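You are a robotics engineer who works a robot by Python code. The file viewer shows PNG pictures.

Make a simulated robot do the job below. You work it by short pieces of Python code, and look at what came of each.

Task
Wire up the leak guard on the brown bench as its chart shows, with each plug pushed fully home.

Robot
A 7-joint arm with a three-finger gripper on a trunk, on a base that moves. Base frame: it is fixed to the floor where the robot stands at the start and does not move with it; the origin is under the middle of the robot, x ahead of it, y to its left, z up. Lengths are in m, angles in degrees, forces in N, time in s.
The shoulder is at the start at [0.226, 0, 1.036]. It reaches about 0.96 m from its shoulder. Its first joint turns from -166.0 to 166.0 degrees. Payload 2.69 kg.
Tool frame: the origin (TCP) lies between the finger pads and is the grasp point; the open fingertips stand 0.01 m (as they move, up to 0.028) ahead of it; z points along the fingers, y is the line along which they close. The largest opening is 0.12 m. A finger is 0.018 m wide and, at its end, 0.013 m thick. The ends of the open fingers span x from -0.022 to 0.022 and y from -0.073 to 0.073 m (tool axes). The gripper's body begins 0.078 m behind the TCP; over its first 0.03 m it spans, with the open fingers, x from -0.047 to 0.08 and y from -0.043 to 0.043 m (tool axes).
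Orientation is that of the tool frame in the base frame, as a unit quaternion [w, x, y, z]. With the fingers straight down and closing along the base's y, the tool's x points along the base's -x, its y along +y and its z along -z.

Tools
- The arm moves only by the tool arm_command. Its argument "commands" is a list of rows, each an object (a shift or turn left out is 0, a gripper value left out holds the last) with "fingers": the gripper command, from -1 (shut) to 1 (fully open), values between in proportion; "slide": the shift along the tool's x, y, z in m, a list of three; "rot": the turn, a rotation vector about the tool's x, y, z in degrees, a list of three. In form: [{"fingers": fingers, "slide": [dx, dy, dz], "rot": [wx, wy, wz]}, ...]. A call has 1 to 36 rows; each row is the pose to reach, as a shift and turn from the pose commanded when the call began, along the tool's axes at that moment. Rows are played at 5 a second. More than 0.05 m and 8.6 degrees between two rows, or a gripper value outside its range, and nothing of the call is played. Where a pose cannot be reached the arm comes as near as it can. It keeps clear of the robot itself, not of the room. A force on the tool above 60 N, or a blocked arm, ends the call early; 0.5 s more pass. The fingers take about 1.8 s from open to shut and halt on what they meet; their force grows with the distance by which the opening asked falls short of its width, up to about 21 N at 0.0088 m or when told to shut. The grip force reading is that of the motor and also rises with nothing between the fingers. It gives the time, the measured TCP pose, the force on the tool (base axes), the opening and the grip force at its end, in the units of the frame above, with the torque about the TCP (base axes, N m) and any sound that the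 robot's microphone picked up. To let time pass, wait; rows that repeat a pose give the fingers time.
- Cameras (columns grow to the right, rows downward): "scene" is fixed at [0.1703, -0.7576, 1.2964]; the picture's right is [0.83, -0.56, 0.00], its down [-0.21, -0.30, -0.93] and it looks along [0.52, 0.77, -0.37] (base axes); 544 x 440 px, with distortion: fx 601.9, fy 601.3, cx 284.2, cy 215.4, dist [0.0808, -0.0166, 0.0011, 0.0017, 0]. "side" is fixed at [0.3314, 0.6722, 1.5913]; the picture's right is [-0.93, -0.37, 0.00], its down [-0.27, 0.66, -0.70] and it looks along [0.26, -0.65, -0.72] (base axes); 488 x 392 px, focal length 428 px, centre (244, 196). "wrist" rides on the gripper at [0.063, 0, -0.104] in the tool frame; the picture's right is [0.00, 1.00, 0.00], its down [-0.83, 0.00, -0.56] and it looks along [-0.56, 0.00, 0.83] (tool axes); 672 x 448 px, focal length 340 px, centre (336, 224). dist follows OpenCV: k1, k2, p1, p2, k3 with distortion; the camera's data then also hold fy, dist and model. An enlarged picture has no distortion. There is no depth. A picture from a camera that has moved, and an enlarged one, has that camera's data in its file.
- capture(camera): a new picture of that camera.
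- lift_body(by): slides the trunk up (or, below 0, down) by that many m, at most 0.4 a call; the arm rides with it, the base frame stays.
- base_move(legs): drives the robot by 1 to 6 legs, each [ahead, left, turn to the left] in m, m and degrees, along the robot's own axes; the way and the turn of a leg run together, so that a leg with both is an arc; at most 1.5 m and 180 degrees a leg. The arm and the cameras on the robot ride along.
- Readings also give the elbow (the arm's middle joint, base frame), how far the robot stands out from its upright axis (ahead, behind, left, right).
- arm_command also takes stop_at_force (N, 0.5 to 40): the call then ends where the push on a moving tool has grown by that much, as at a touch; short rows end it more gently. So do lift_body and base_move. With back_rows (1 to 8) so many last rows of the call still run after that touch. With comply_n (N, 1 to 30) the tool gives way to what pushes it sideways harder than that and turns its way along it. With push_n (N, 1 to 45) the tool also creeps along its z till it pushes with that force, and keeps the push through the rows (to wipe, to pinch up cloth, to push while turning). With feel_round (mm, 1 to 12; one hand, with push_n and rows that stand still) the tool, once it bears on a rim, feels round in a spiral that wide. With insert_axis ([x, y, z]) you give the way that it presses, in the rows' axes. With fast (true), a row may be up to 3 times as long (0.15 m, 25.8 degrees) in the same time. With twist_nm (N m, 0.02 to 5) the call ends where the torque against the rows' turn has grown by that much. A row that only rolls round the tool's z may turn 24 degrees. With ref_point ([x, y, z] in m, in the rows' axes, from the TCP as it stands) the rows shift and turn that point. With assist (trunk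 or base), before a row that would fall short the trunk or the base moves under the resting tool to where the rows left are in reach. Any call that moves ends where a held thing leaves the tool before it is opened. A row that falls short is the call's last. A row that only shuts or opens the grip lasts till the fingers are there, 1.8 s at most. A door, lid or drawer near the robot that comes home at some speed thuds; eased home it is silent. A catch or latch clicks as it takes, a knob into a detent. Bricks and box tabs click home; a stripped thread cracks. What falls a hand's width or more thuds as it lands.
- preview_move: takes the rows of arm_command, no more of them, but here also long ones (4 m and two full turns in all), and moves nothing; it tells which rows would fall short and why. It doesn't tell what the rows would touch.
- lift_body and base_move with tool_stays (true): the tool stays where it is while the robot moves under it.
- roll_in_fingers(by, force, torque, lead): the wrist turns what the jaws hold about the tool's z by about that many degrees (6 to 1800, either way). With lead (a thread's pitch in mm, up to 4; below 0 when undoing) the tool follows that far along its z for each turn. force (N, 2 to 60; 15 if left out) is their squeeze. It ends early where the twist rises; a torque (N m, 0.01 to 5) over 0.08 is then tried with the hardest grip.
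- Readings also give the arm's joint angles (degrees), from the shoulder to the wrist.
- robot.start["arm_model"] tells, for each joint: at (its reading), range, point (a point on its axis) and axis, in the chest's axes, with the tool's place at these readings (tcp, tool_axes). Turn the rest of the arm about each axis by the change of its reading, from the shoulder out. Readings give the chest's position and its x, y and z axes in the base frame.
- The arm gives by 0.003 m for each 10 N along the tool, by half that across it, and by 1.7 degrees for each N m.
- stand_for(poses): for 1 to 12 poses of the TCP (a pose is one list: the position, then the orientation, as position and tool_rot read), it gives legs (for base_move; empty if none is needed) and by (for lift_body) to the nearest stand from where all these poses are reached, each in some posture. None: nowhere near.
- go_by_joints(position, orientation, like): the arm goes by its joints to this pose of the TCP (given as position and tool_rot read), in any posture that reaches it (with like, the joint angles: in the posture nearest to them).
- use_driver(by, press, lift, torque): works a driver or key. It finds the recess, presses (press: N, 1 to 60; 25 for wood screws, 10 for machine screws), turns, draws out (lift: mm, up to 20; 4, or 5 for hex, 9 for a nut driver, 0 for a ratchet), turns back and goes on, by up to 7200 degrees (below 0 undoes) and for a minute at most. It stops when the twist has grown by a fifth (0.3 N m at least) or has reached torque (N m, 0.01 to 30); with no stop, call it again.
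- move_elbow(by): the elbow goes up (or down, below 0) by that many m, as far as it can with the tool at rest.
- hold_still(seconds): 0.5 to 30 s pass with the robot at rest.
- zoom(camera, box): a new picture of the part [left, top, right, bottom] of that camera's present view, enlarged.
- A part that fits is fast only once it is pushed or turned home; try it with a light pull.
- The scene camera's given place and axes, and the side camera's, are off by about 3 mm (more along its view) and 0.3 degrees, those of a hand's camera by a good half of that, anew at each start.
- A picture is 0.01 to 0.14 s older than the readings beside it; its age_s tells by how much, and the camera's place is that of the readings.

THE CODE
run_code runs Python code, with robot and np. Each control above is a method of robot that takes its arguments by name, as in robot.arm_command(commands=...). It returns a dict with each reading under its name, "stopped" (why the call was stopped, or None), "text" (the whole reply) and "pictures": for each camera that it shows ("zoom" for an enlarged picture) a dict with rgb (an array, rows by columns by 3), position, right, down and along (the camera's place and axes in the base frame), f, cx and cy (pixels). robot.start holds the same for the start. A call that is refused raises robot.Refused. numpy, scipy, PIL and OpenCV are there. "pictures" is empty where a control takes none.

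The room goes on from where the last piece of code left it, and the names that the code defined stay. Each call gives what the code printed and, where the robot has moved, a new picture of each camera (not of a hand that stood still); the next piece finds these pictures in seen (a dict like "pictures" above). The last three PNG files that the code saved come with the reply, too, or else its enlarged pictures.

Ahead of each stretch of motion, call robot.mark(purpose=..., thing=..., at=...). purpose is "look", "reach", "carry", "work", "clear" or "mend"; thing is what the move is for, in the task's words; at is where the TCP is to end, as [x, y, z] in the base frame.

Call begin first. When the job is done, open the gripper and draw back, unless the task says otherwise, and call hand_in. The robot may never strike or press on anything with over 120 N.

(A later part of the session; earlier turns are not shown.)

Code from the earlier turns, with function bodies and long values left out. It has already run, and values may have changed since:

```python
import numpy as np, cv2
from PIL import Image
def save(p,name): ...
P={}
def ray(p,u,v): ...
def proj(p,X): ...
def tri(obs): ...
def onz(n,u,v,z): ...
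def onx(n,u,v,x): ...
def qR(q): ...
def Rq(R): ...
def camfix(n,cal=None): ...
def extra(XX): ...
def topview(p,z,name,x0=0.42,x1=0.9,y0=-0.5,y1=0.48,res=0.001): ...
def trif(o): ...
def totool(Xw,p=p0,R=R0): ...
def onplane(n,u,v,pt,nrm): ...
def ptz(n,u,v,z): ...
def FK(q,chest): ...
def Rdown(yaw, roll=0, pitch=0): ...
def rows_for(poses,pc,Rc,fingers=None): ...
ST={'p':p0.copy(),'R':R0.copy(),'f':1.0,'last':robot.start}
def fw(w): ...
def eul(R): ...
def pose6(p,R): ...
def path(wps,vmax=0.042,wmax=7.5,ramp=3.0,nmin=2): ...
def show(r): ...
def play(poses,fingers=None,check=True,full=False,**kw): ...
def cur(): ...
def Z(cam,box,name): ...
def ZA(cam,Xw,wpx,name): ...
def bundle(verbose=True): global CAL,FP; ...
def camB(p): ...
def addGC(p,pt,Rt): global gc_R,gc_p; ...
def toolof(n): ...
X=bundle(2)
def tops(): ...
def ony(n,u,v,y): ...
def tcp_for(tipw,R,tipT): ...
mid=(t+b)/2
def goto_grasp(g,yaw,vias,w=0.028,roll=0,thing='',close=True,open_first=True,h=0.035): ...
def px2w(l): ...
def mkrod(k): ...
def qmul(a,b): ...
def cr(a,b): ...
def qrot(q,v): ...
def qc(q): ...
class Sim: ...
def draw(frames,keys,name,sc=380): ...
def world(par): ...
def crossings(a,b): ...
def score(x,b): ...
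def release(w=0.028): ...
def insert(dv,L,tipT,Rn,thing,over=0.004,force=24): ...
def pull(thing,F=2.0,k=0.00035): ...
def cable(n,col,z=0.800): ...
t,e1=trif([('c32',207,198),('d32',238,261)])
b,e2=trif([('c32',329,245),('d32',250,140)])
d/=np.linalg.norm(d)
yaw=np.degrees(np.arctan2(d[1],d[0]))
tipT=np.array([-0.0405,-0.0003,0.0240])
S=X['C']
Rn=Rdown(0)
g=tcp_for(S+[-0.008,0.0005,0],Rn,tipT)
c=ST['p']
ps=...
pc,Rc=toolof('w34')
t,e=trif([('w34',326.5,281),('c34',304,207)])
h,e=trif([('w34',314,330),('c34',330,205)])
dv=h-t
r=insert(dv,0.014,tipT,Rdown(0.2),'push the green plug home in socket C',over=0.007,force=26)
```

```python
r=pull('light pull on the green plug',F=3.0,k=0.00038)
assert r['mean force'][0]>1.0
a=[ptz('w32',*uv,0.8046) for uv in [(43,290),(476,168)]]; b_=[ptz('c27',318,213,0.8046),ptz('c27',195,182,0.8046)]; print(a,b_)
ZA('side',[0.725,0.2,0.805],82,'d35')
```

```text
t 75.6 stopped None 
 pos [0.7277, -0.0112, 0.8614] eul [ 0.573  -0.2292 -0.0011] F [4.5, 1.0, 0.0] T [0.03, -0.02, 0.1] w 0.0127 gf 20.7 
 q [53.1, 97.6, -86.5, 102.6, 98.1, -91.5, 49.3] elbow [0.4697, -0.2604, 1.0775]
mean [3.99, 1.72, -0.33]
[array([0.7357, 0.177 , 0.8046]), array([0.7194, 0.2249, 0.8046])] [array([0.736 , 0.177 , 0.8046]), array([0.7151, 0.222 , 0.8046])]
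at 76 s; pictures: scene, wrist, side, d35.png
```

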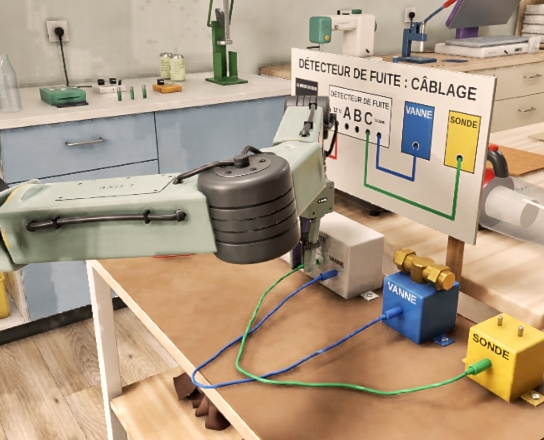

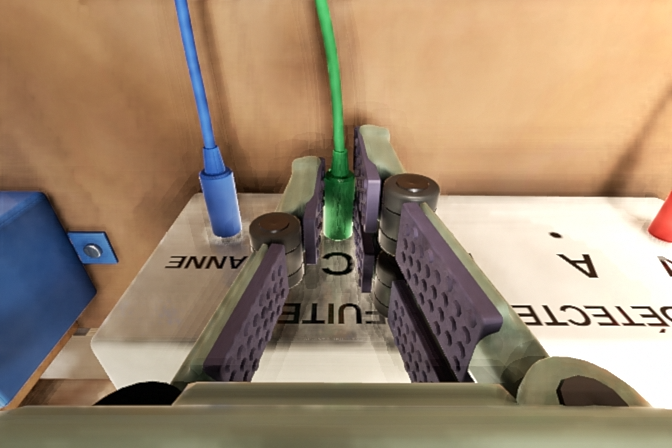

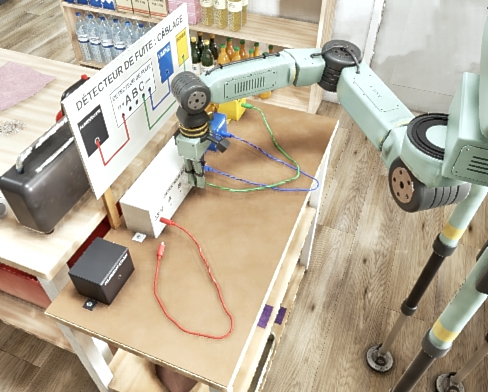

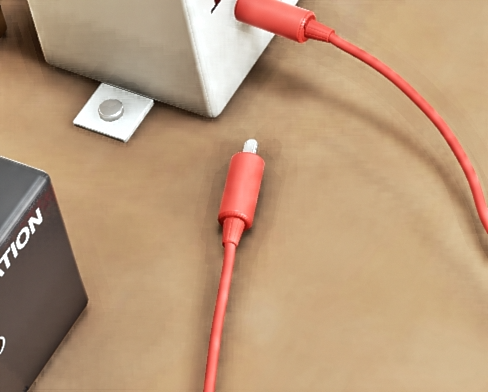

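```python
t2,b2=ptz('d35',250.5,142,0.8046),ptz('d35',231,242,0.8046); print(t2,b2)
t,b=a; d=t-b; d/=np.linalg.norm(d); yaw=np.degrees(np.arctan2(d[1],d[0]))
assert np.linalg.norm(t2-t)<0.003 and np.linalg.norm(b2-b)<0.003
mid=(2*(t+b)+(t2+b2))/6; g=mid+d*(0.0248-0.0093-0.0263); g[2]=0.8277; print(g,yaw)
c=ST['p'].copy()
robot.mark(purpose='clear',thing='second plug of the green lead',at=[float(c[0]-0.004),float(c[1]),float(c[2]+0.025)])
play([(ST['p'],ST['R'])],[fw(0.026)],check=False)
r=goto_grasp(g,yaw,[[c[0]-0.008,c[1],c[2]+0.025,0],[0.685,0.10,0.912,yaw*0.55],[0.705,0.198,0.895,yaw*0.95]],w=0.026,thing='second plug of the red lead',h=0.03)
Z('wrist',[240,110,438,290],'w36'); ZA('scene',t,90,'c36'); ZA('scene',X['C']-[0.02,0.02,0],90,'c37')
```

```text
[0.7358 0.1759 0.8046] [0.7191 0.2204 0.8046]
Traceback (most recent call last):
  File "code54", line 4, in <module>
    assert np.linalg.norm(t2-t)<0.003 and np.linalg.norm(b2-b)<0.003
           ^^^^^^^^^^^^^^^^^^^^^^^^^^^^^^^^^^^^^^^^^^^^^^^^^^^^^^^^^
AssertionError
at 76 s; pictures: none, as the robot has not moved
```

```python
print(trif([('w32',43,290),('d35',250.5,142),('c9' if False else 'c31',212,277)]))
print(trif([('w32',476,168),('d35',231,243),('c31',94,245)]))
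ZA('side',[0.725,0.2,0.805],50,'d36')
```

```text
(array([0.7359, 0.1763, 0.8047]), [np.float64(0.7), np.float64(0.4), np.float64(0.6)])
(array([0.7183, 0.2225, 0.8054]), [np.float64(1.8), np.float64(1.0), np.float64(1.6)])
at 76 s; pictures: d36.png
```

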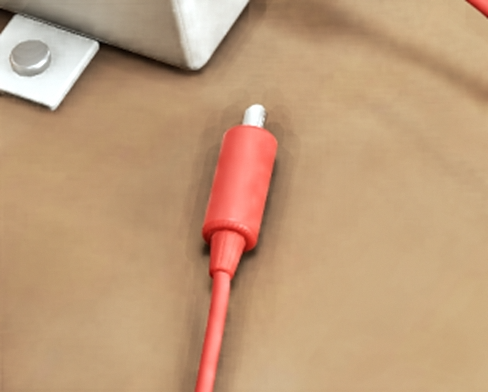

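```python
t,b=np.array([0.7359,0.1763,0.8047]),np.array([0.7183,0.2225,0.8047]); d=t-b; d/=np.linalg.norm(d); yaw=-69.7
g=(t+b)/2+d*(0.0248-0.0093-0.0263); g[2]=0.8277; print(g,yaw)
c=ST['p'].copy()
robot.mark(purpose='clear',thing='second plug of the green lead',at=[float(c[0]-0.004),float(c[1]),float(c[2]+0.025)])
play([(ST['p'],ST['R'])],[fw(0.026)],check=False)
r=goto_grasp(g,yaw,[[c[0]-0.008,c[1],c[2]+0.025,0],[0.685,0.10,0.912,yaw*0.55],[0.705,0.198,0.895,yaw*0.95]],w=0.026,thing='second plug of the red lead',h=0.03)
Z('wrist',[240,110,438,290],'w36'); ZA('scene',t,90,'c36'); ZA('scene',X['C']-[0.02,0.02,0],90,'c37')
```

```text
[0.7233 0.2095 0.8277] -69.7
t 76.8 stopped None 
 pos [0.7278, -0.0111, 0.8614] eul [ 0.573  -0.2292 -0.0011] F [0.5, -0.7, 0.6] T [0.0, 0.01, 0.03] w 0.0255 gf 0.0 
 q [53.1, 97.6, -86.5, 102.5, 98.1, -91.6, 49.2] elbow [0.4697, -0.2604, 1.0775]
t 80.9 stopped None 
 pos [0.7209, 0.2104, 0.8279] eul [-69.6367   0.       0.    ] F [-0.2, -0.3, -0.4] T [0.03, 0.03, -0.03] w 0.013 gf 20.7 
 q [24.2, 102.1, -96.6, 95.0, 101.5, -82.4, 139.1] elbow [0.5624, -0.1114, 1.1044]
at 81 s; pictures: scene, wrist, side, w36.png, c36.png, c37.png
```

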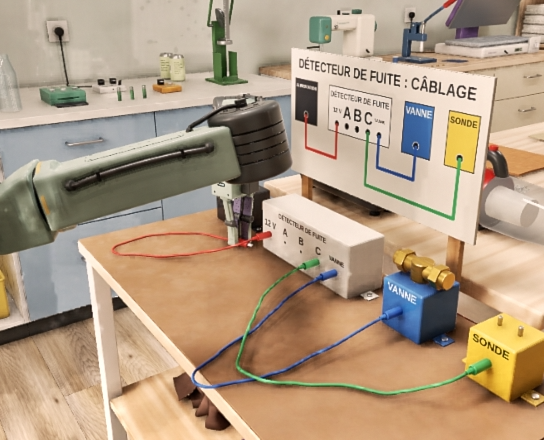

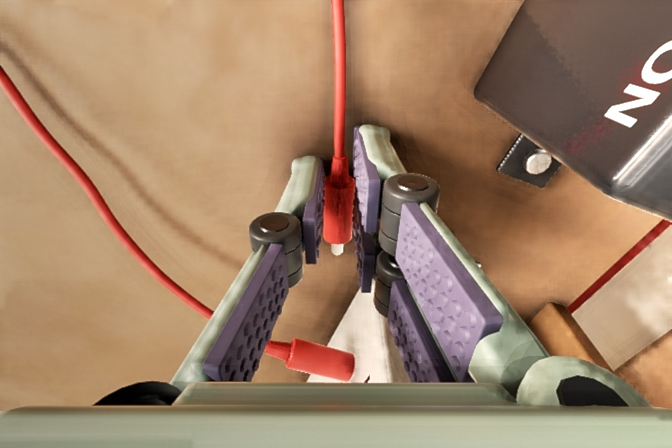

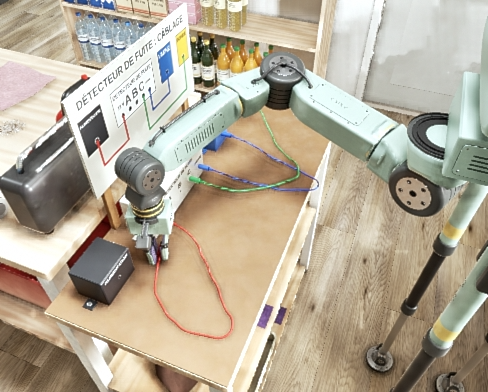

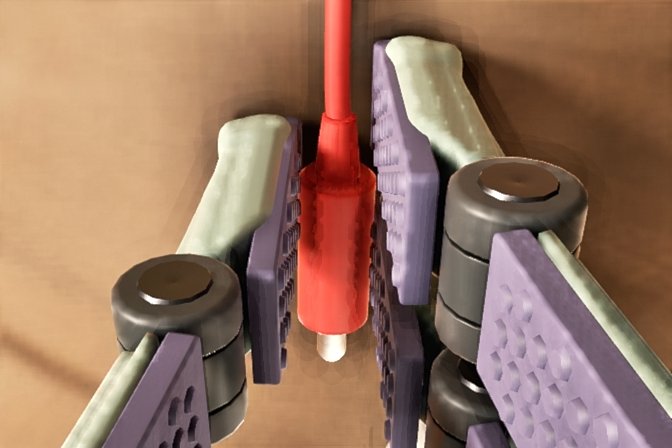

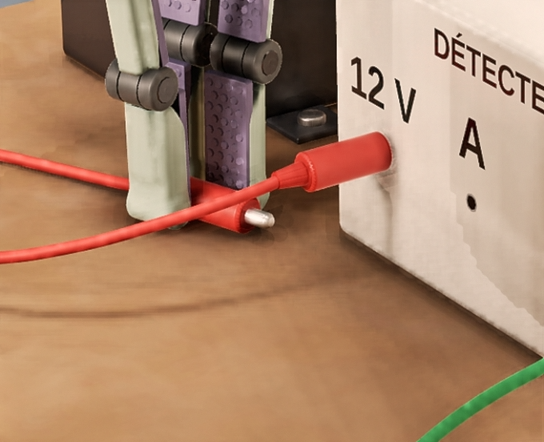

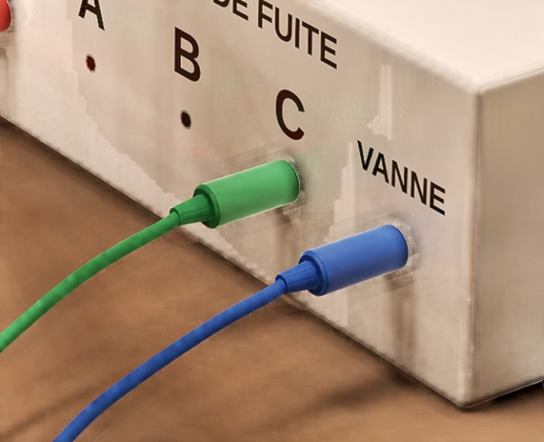

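```python
addGC(P['w36'],*cur()); pc,Rc=toolof('w36')
t,e=trif([('w36',331.5,355),('c36',271,220)]); print(totool(t,pc,Rc),e)
tipT=np.array([-0.0383,-0.0005,0.0232])
S=X['ALI']; Rn=Rdown(0.5); g=tcp_for(S+[-0.007,0,-0.0005],Rn,tipT); print(g)
c=ST['p']
ps=path([[c[0]-0.012,c[1]+0.02,0.852,-60],[0.688,0.28,0.868,-25],[0.696,0.307,0.863,-4],[*g,0.5]],vmax=0.03,wmax=7.5,ramp=2)
robot.mark(purpose='carry',thing='red plug to the ALIMENTATION socket',at=[float(v) for v in g])
r=play(ps)
Z('wrist',[260,190,420,297],'w38'); ZA('scene',S-[0.02,0,0],90,'c38'); ZA('side',S-[0.02,0,0],82,'d38')
```

```text
[-0.0379  0.0005  0.0233] [np.float64(0.7), np.float64(0.7)]
[0.7103 0.3093 0.8608]
t 83.8 stopped None 
 pos [0.7097, 0.3086, 0.8613] eul [ 0.6874  0.1153 -0.1139] F [0.2, 0.6, 0.4] T [0.03, -0.02, 0.03] w 0.013 gf 21.0 
 q [10.3, 100.6, -92.1, 85.4, 100.8, -88.9, 74.2] elbow [0.5823, -0.0295, 1.0955]
at 84 s; pictures: scene, wrist, side, w38.png, c38.png, d38.png
```

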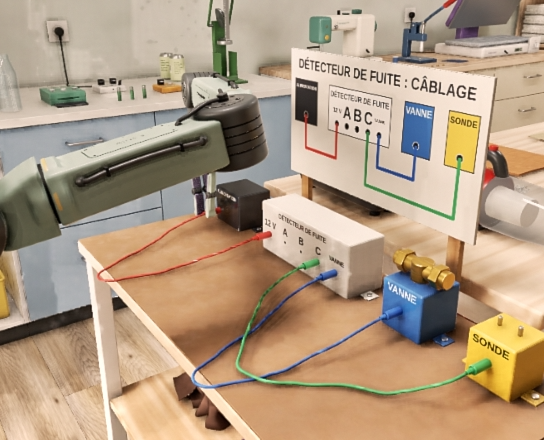

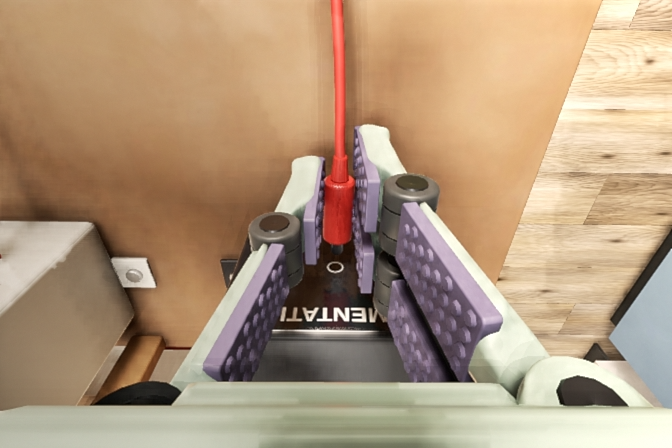

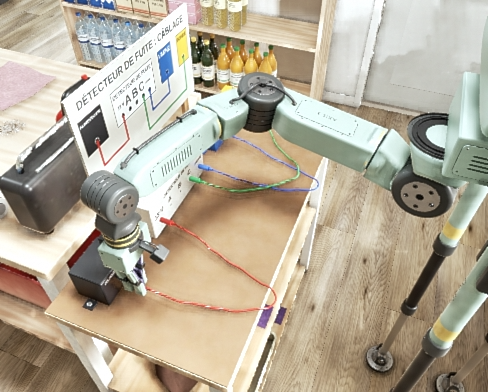

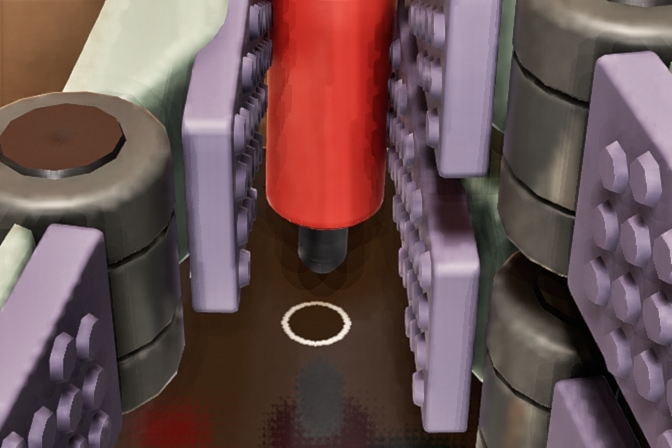

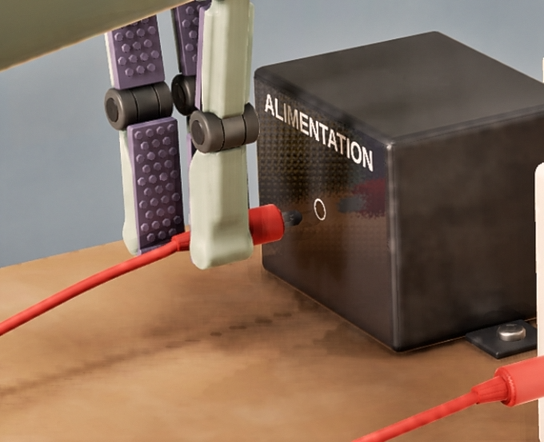

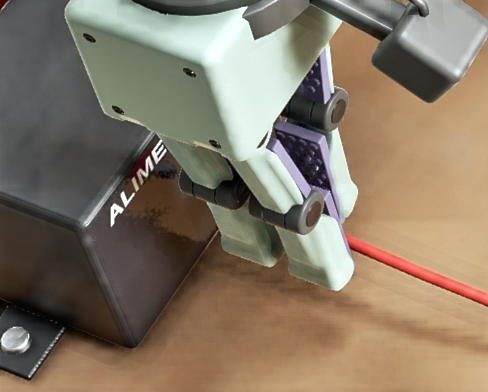

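```python
addGC(P['w38'],*cur()); pc,Rc=toolof('w38')
t,e=trif([('w38',322,266),('c38',300,216)]); print('tip',t,e,totool(t,pc,Rc))
h,e=trif([('w38',316,323.5),('c38',320,209.5)]); print('hole',h,e,'hole-tip',h-t)
a=ony('c38',172,243,t[1]+0.0008); print('boot',a,np.degrees(np.arctan2((t-a)[2],(t-a)[0])))
dv=h-t
assert np.abs(dv[1:]).max()<0.003
r=insert(dv,0.0093,tipT,Rdown(1.0),'push the red plug home in ALIMENTATION',over=0.007,force=26)
if 'snap' in r['text'] and not r['stopped']: pull('light pull on the red plug',F=3.0,k=0.00042)
Z('wrist',[260,160,420,290],'w9'); ZA('scene',S-[0.02,0,0],90,'c9')
```

```text
tip [0.7474 0.3099 0.8367] [np.float64(0.5), np.float64(0.5)] [-0.0393  0.0006  0.023 ]
hole [0.7552 0.3094 0.8376] [np.float64(0.5), np.float64(0.5)] hole-tip [ 0.0079 -0.0006  0.0009]
boot [0.6975 0.3107 0.8375] -0.8847024962009877
t: 85.5
position: [0.7256, 0.3091, 0.8611]
tool_rot: [-0.009, -0.011, 1.0, -0.004]
contact_force: [-16.2, -4.8, -0.9]
wrist_torque: [-0.1, 0.38, -0.08]
gripper_width: 0.013
gripper_force: 21.0
joint angles: [8.7, 99.7, -92.0, 80.0, 100.9, -90.5, 69.9]
elbow: [0.5808, -0.0171, 1.0937]
joints allow a turn about the tool's z of: [100.0, -240.0]
trunk travel left (down, up): [-0.608, 0.005]
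robot x, y, heading: [0.001, -0.0003, 0.1]
stands out: [0.778, 0.306, 0.356, 0.306]
chest position: [0.1244, -0.0002, 1.0323]
chest axes: [[1.0, 0.0, 0.0013], [0.0, 1.0, 0.0003], [-0.0013, -0.0003, 1.0]]
heard: snap
depth [ 0.0074  0.0007 -0.0006]
t 86.1 stopped None 
 pos [0.727, 0.3085, 0.8601] eul [1.1459 0.1146 0.0011] F [1.4, 1.3, -0.1] T [0.05, -0.06, 0.03] w 0.013 gf 21.1 
 q [9.4, 99.9, -91.8, 81.6, 100.1, -89.7, 70.9] elbow [0.581, -0.0224, 1.0915]
mean [1.69, 1.52, -0.7]
at 86 s; pictures: scene, wrist, side, w9.png, c9.png
```

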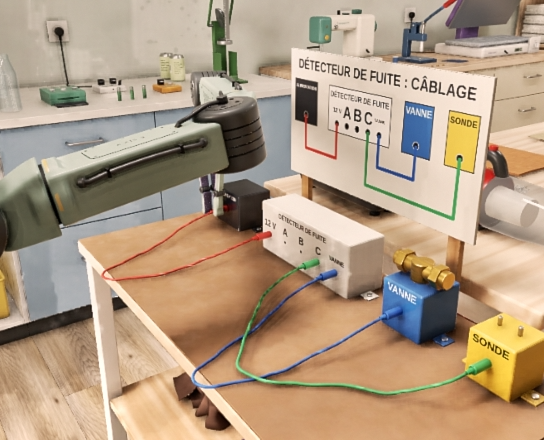

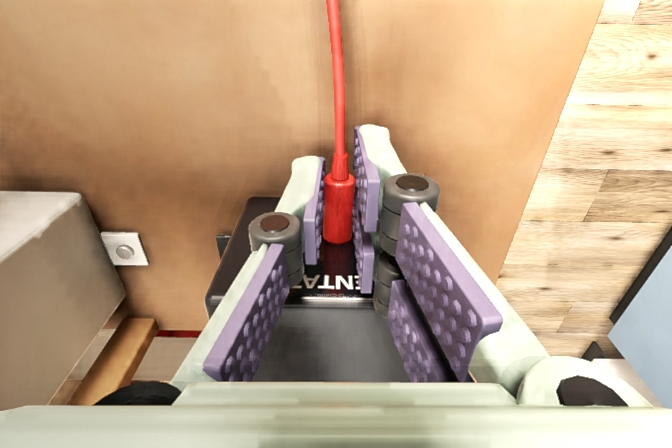

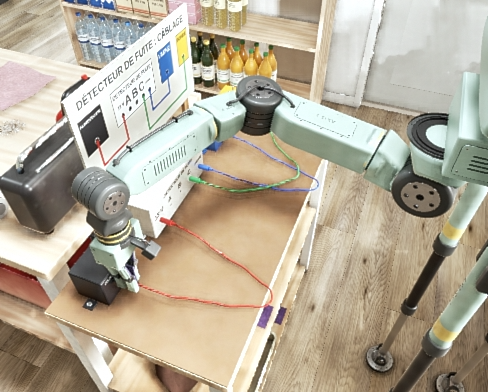

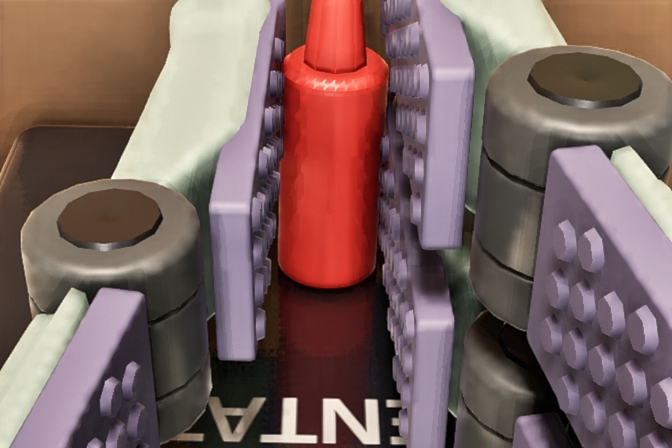

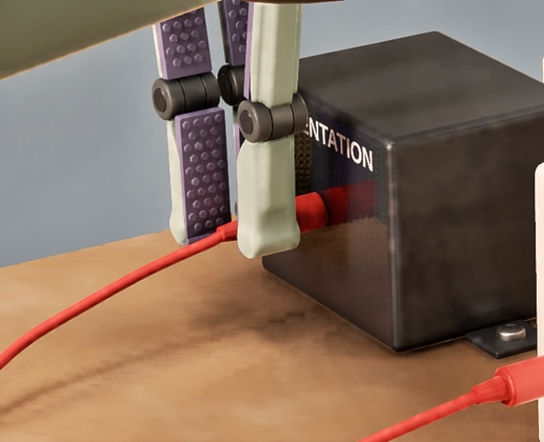

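```python
c=ST['p'].copy(); e=[0.56,0.28,1.0,0]
robot.mark(purpose='clear',thing='second plug of the red lead',at=e[:3])
play([(ST['p'],ST['R'])],[fw(0.028)],check=False)
ps=path([[c[0]-0.007,c[1],c[2]+0.026,1],e],vmax=0.04); n=len(ps)
r=play(ps,list(np.interp(np.arange(n),[2,n-1],[fw(0.028),1])))
Z('scene',[195,175,295,256],'f1'); Z('scene',[280,225,420,338],'f2'); Z('scene',[440,315,544,400],'f3')
```

```text
t 86.9 stopped None 
 pos [0.7246, 0.3072, 0.8628] eul [1.1459 0.1146 0.0011] F [-0.4, -0.1, 0.8] T [-0.03, 0.01, 0.01] w 0.0276 gf 0.0 
 q [9.5, 99.9, -91.7, 81.9, 100.2, -89.8, 71.1] elbow [0.5792, -0.0234, 1.0928]
t 89.1 stopped None 
 pos [0.5584, 0.2813, 1.0005] eul [ 0.2292 -0.3438 -0.0007] F [0.2, 0.3, 0.7] T [0.03, 0.01, -0.01] w 0.1201 gf 0.1 
 q [19.2, 113.0, -74.7, 107.8, 116.3, -96.5, 93.1] elbow [0.5484, -0.0742, 1.1815]
at 89 s; pictures: scene, wrist, side, f1.png, f2.png, f3.png
```

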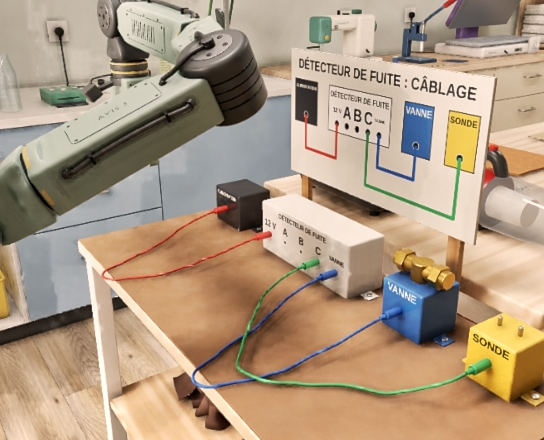

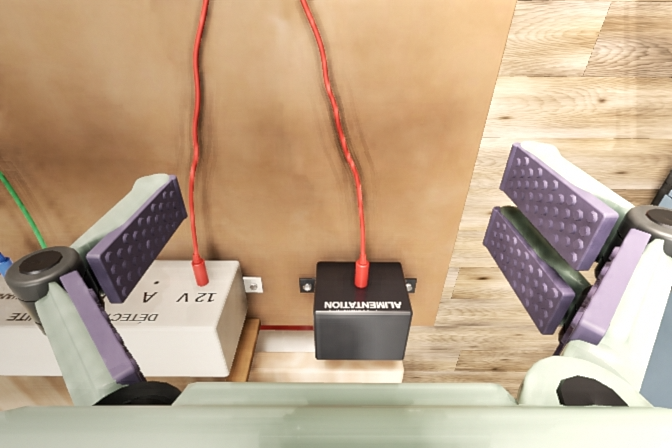

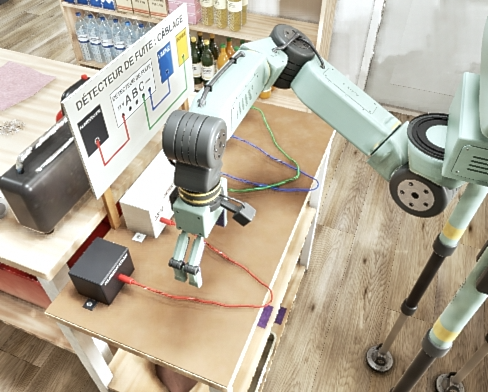

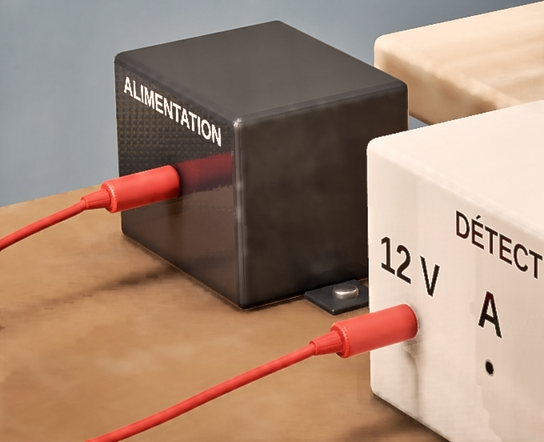

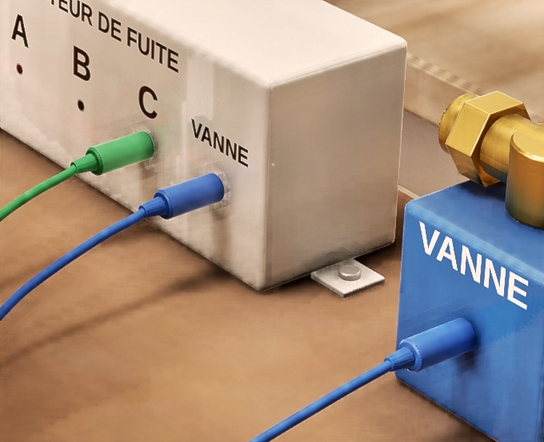

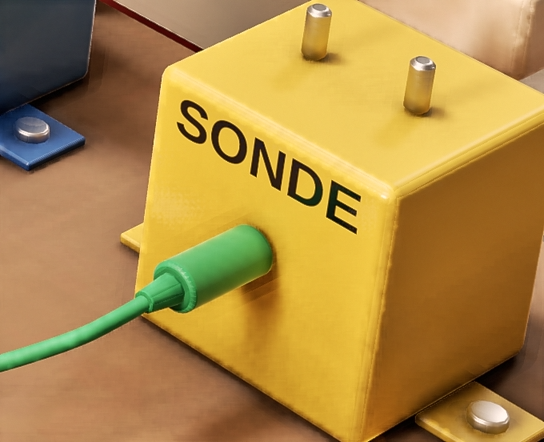

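```python
ZA('side',[0.745,-0.04,0.838],82,'f4'); ZA('side',[0.745,-0.29,0.838],82,'f5'); ZA('wrist',[0.745,0.22,0.838],330,'f6')
```

```text
at 89 s; pictures: f4.png, f5.png, f6.png
```

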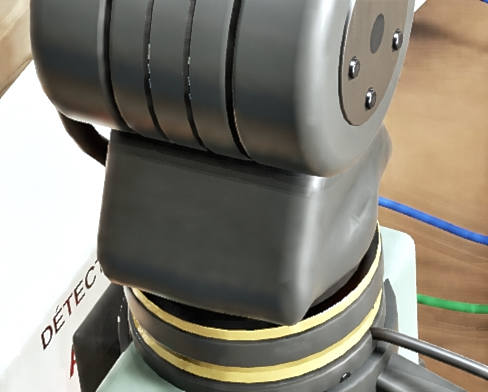

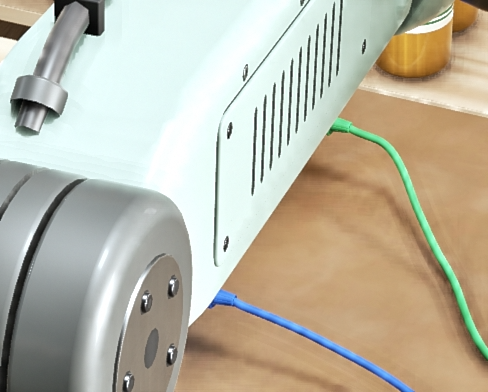

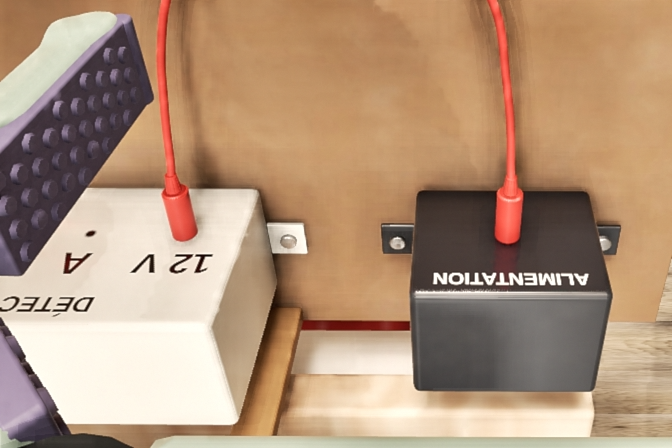

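```python
for k,n,uv in [('ALI','f1',(84,203)),('12V','f1',(312,349)),('C','f2',(74,169)),('V','f2',(141,212)),('VAN','f2',(388,365)),('SON','f3',(141,303))]:
    q=ony(n,*uv,X[k][1]); print(k,'stands out %.1f mm'%((X[k][0]-q[0])*1000),'dz %.1f'%((q[2]-X[k][2])*1000))
Z('scene',[295,75,490,230],'f7')
```

```text
ALI stands out 40.1 mm dz -0.8
12V stands out 40.8 mm dz -1.1
C stands out 40.1 mm dz -1.1
V stands out 41.3 mm dz -0.6
VAN stands out 40.0 mm dz -0.4
SON stands out 42.1 mm dz 1.5
at 89 s; pictures: f7.png
```

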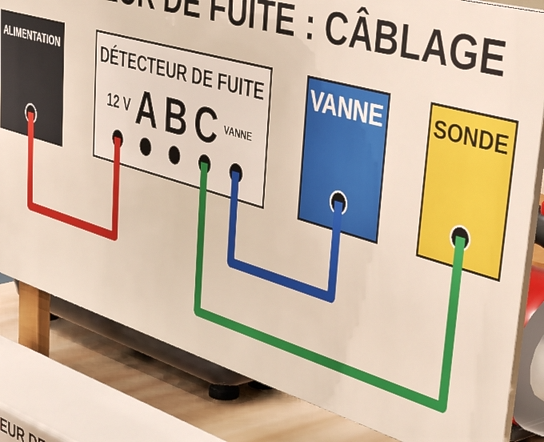

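```python
ims=[]
for k in ['SON','V','VAN','C','12V','ALI']:
    p=ZA('scene',X[k]-[0.008,0,0],90,'_o'); im=np.ascontiguousarray(np.asarray(p['rgb']).astype(np.uint8)); cf=camfix('_o')
    u,v=proj(cf,X[k]); s_=4; x0,y0=int(u)-50,int(v)-45
    cr_=cv2.resize(im[y0:y0+90,x0:x0+100],None,fx=s_,fy=s_,interpolation=cv2.INTER_CUBIC)
    for th in np.arange(0,360,15):
        q=proj(cf,X[k]+[-0.0005,0.0065*np.cos(np.radians(th)),0.0065*np.sin(np.radians(th))])
        cv2.circle(cr_,(int((q[0]-x0)*s_),int((q[1]-y0)*s_)),2,(255,0,255),-1)
    ims.append(cr_)
Image.fromarray(np.vstack([np.hstack(ims[:3]),np.hstack(ims[3:])])).save('ov.png')
```

```text
at 89 s; pictures: _o.png, ov.png
```

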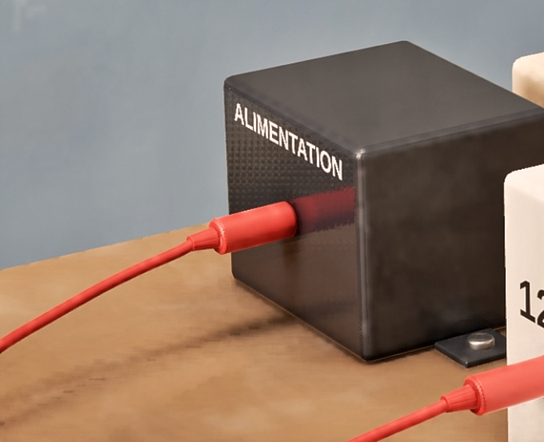

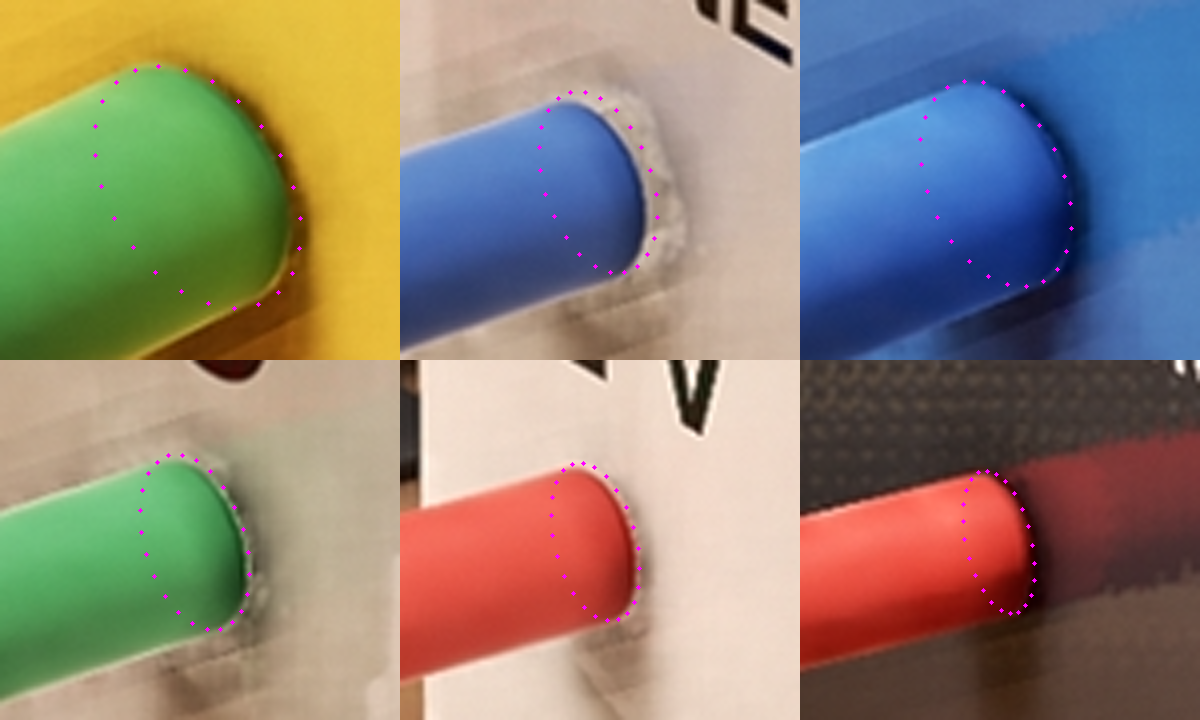

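```python
g=np.array([0.7285,-0.0622,0.8612])
ps=path([[0.69,-0.01,0.935,0],[0.722,-0.0622,0.892,0],[*g,0]],vmax=0.04); n=len(ps)
robot.mark(purpose='reach',thing='blue plug in the detector VANNE socket',at=[float(v) for v in g])
r=play(ps,list(np.interp(np.arange(n),[0,n-7],[fw(0.11),fw(0.026)])))
print(n)
Z('wrist',[260,140,420,290],'w40'); ZA('scene',X['V']-[0.02,0,0],90,'c40')
```

```text
t 92.4 stopped None 
 pos [0.7261, -0.0624, 0.8608] eul [ 0.3438 -0.0007  0.2292] F [0.2, -0.6, 0.9] T [0.01, -0.05, -0.03] w 0.0266 gf 0.1 
 q [58.4, 96.4, -85.8, 101.8, 97.2, -92.7, 43.6] elbow [0.4426, -0.2841, 1.076]
14
at 92 s; pictures: scene, wrist, side, w40.png, c40.png
```

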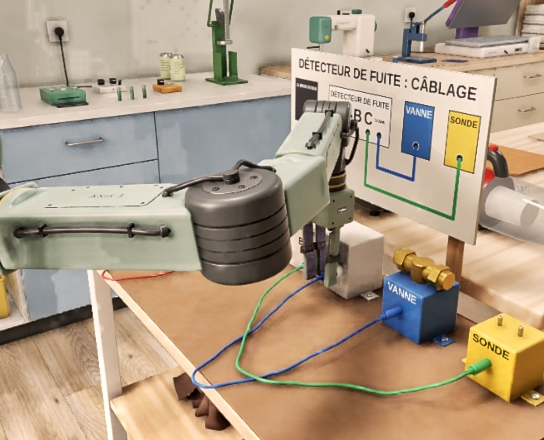

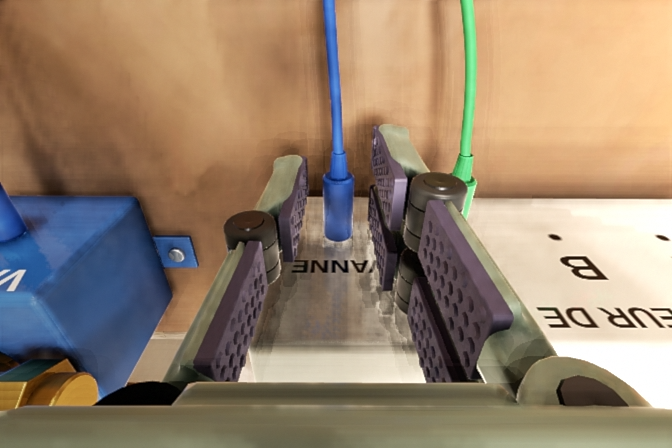

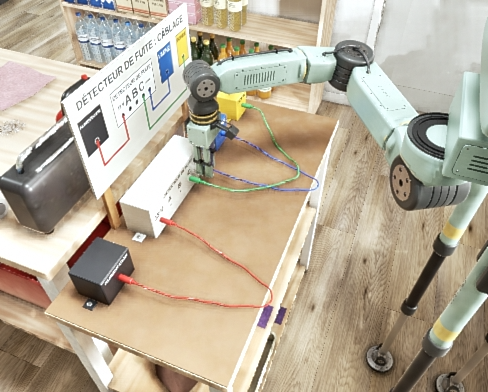

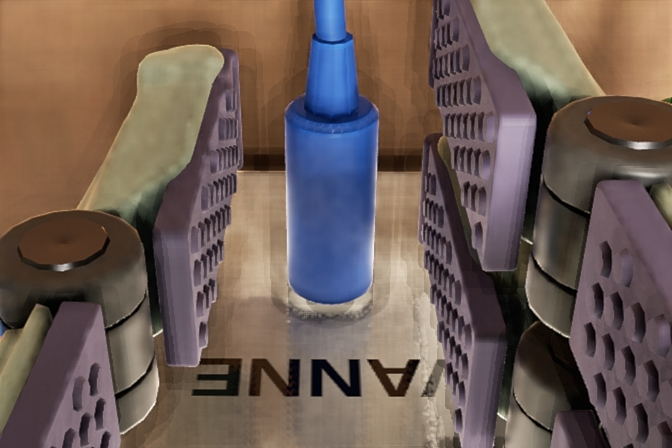

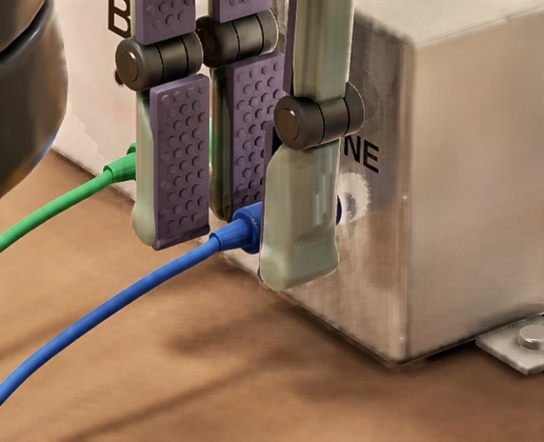

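```python
c=ST['p'].copy(); Rn=ST['R']
robot.mark(purpose='work',thing='press the blue plug fully home in the detector VANNE socket',at=[float(v) for v in c+[0.001,0,0]])
play([(c,Rn)],[-1],check=False)
r=play([(c+np.array([x,0,0]),Rn) for x in [0.003,0.006,0.0085]],stop_at_force=26,full=True)
Z('wrist',[260,140,420,290],'w41'); ZA('scene',X['V']-[0.02,0,0],90,'c41')
```

```text
t 93.1 stopped None 
 pos [0.7262, -0.0623, 0.8606] eul [ 0.4581 -0.1155  0.2287] F [0.0, -0.8, -0.7] T [-0.02, -0.01, 0.06] w 0.0124 gf 20.4 
 q [58.4, 96.3, -85.8, 101.9, 97.2, -92.7, 43.6] elbow [0.4426, -0.2841, 1.076]
t: 94.0
position: [0.7274, -0.0617, 0.8613]
tool_rot: [-0.01, -0.003, 1.0, -0.001]
contact_force: [-17.7, 0.5, 0.5]
wrist_torque: [-0.01, 0.38, 0.12]
gripper_width: 0.0128
gripper_force: 21.0
joint angles: [57.3, 96.3, -86.0, 100.1, 97.7, -93.8, 43.1]
elbow: [0.4479, -0.2816, 1.0728]
joints allow a turn about the tool's z of: [130.0, -210.0]
trunk travel left (down, up): [-0.608, 0.005]
robot x, y, heading: [0.0008, -0.0002, 0.1]
stands out: [0.786, 0.306, 0.306, 0.351]
chest position: [0.1253, 0.0004, 1.0314]
chest axes: [[1.0, -0.0001, 0.0011], [0.0001, 1.0, -0.0001], [-0.0011, 0.0001, 1.0]]
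at 94 s; pictures: scene, wrist, side, w41.png, c41.png
```

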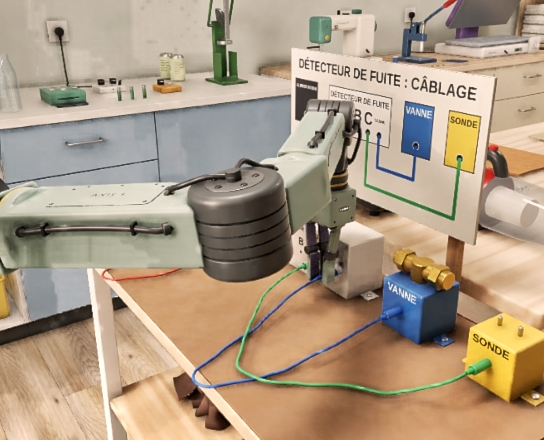

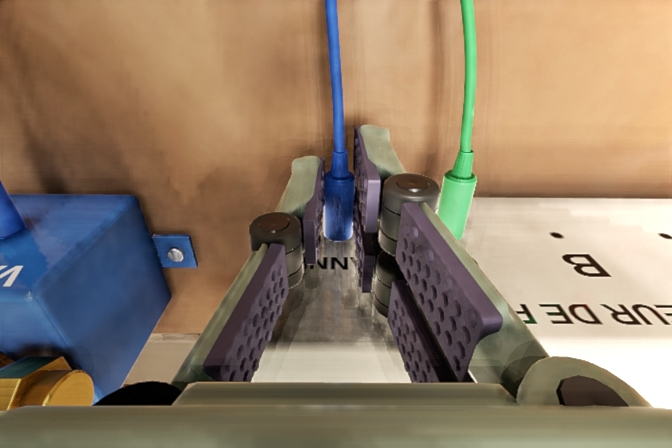

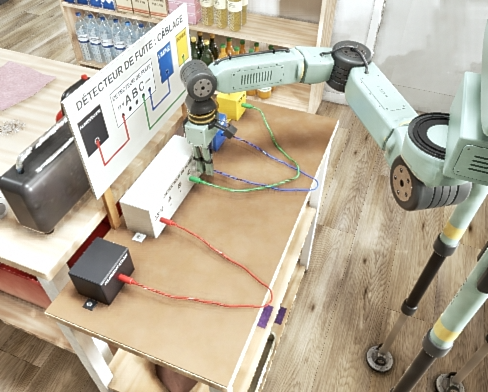

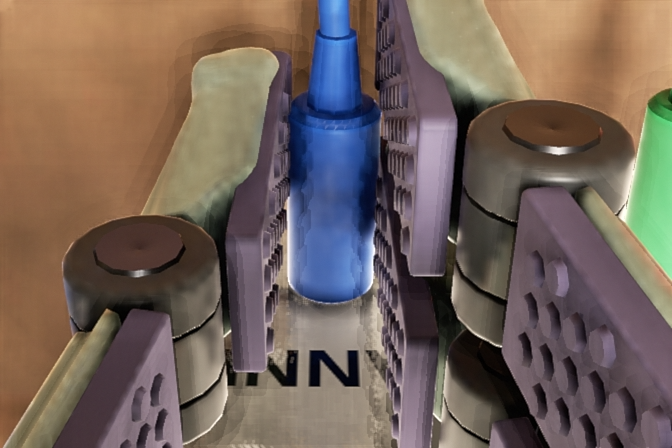

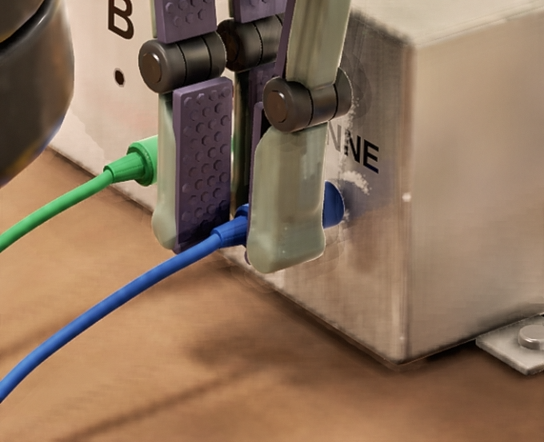

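```python
c=ST['p']-np.array([0.0075,0,0]); e=[0.56,0.02,1.02,0]
robot.mark(purpose='clear',thing='blue plug in the detector VANNE socket',at=e[:3])
play([((c+ST['p'])/2,ST['R']),(c,ST['R']),(c,ST['R'])],[None,None,fw(0.027)],check=False)
ps=path([[c[0]-0.008,c[1],c[2]+0.028,0],e],vmax=0.04); n=len(ps)
r=play(ps,list(np.interp(np.arange(n),[3,n-1],[fw(0.027),1])))
ims=[]
for k in ['SON','V','VAN','C','12V','ALI']:
    p=ZA('scene',X[k]-[0.008,0,0],90,'_o'); im=np.ascontiguousarray(np.asarray(p['rgb']).astype(np.uint8)); cf=camfix('_o')
    u,v=proj(cf,X[k]); s_=4; x0,y0=int(u)-50,int(v)-45
    cr_=cv2.resize(im[y0:y0+90,x0:x0+100],None,fx=s_,fy=s_,interpolation=cv2.INTER_CUBIC)
    for th in np.arange(0,360,15):
        q=proj(cf,X[k]+[-0.0005,0.0065*np.cos(np.radians(th)),0.0065*np.sin(np.radians(th))])
        cv2.circle(cr_,(int((q[0]-x0)*s_),int((q[1]-y0)*s_)),2,(255,0,255),-1)
    ims.append(cr_)
Image.fromarray(np.vstack([np.hstack(ims[:3]),np.hstack(ims[3:])])).save('ov.png')
ZA('wrist',[0.745,0.03,0.838],330,'f6')
```

```text
t 94.9 stopped None 
 pos [0.7273, -0.0618, 0.8611] eul [ 0.2293 -0.1144 -0.1148] F [0.1, -0.2, 0.7] T [-0.01, -0.04, 0.01] w 0.0278 gf 0.0 
 q [58.1, 96.2, -85.7, 101.6, 96.8, -92.9, 43.7] elbow [0.4439, -0.2844, 1.0739]
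t 97.3 stopped None 
 pos [0.5574, 0.0209, 1.0206] eul [ 0.1149 -0.3437 -0.1149] F [0.2, 0.7, -0.2] T [0.02, -0.01, 0.03] w 0.1199 gf 0.0 
 q [65.2, 109.5, -61.0, 123.9, 122.6, -101.1, 66.9] elbow [0.3969, -0.2885, 1.1708]
at 97 s; pictures: scene, wrist, side, _o.png, ov.png, f6.png
```

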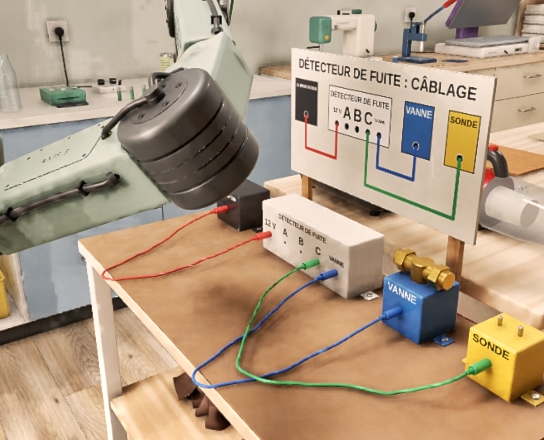

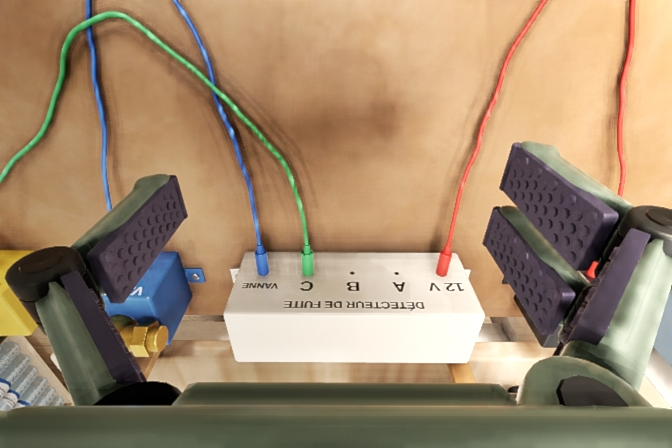

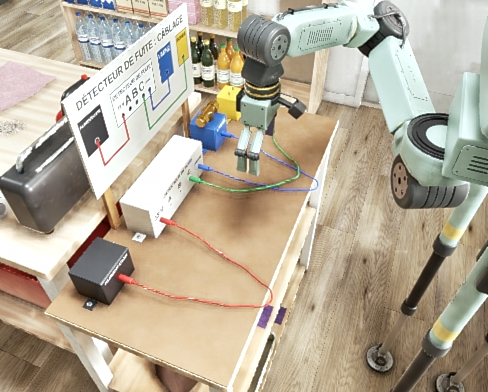

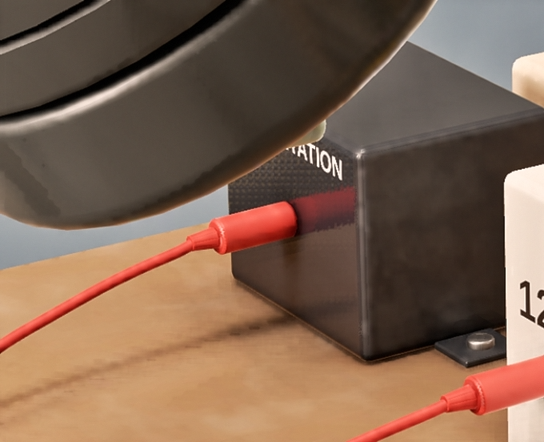

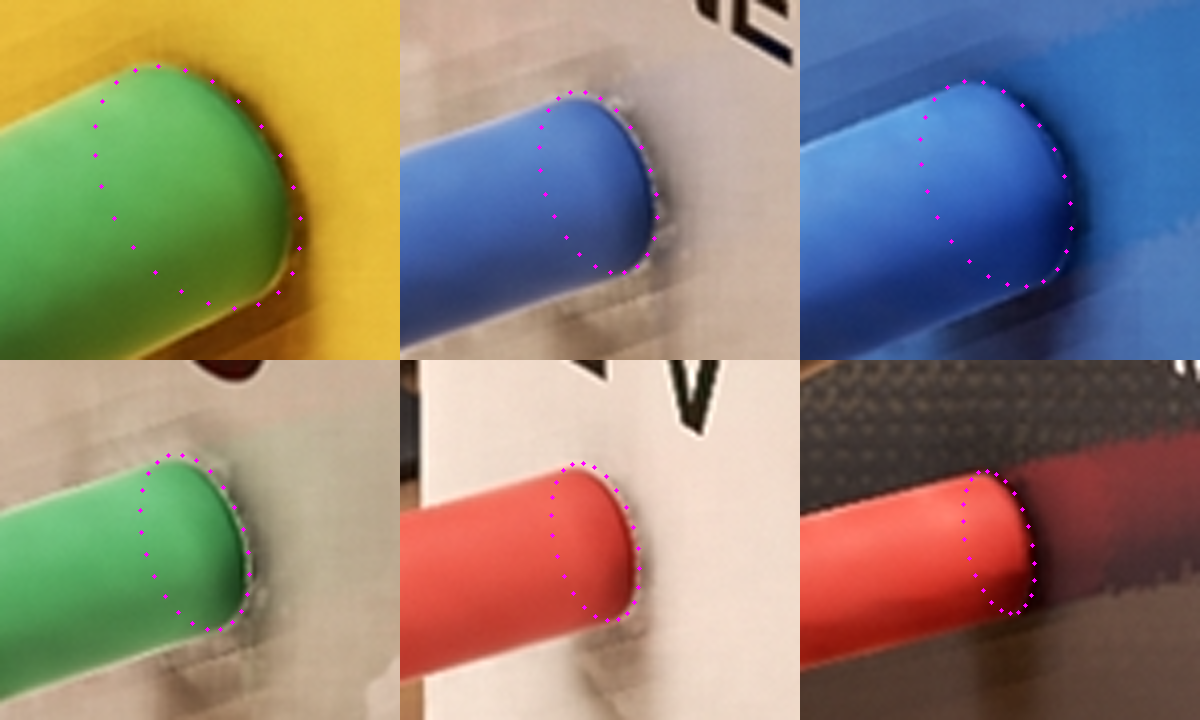

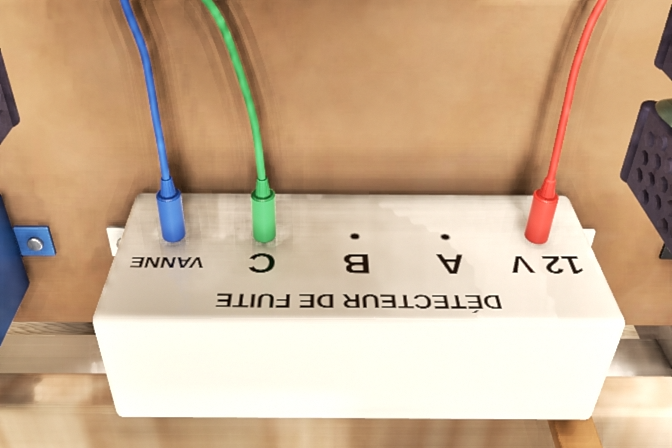

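Request:
hand_in()

```text
Handed in.
```

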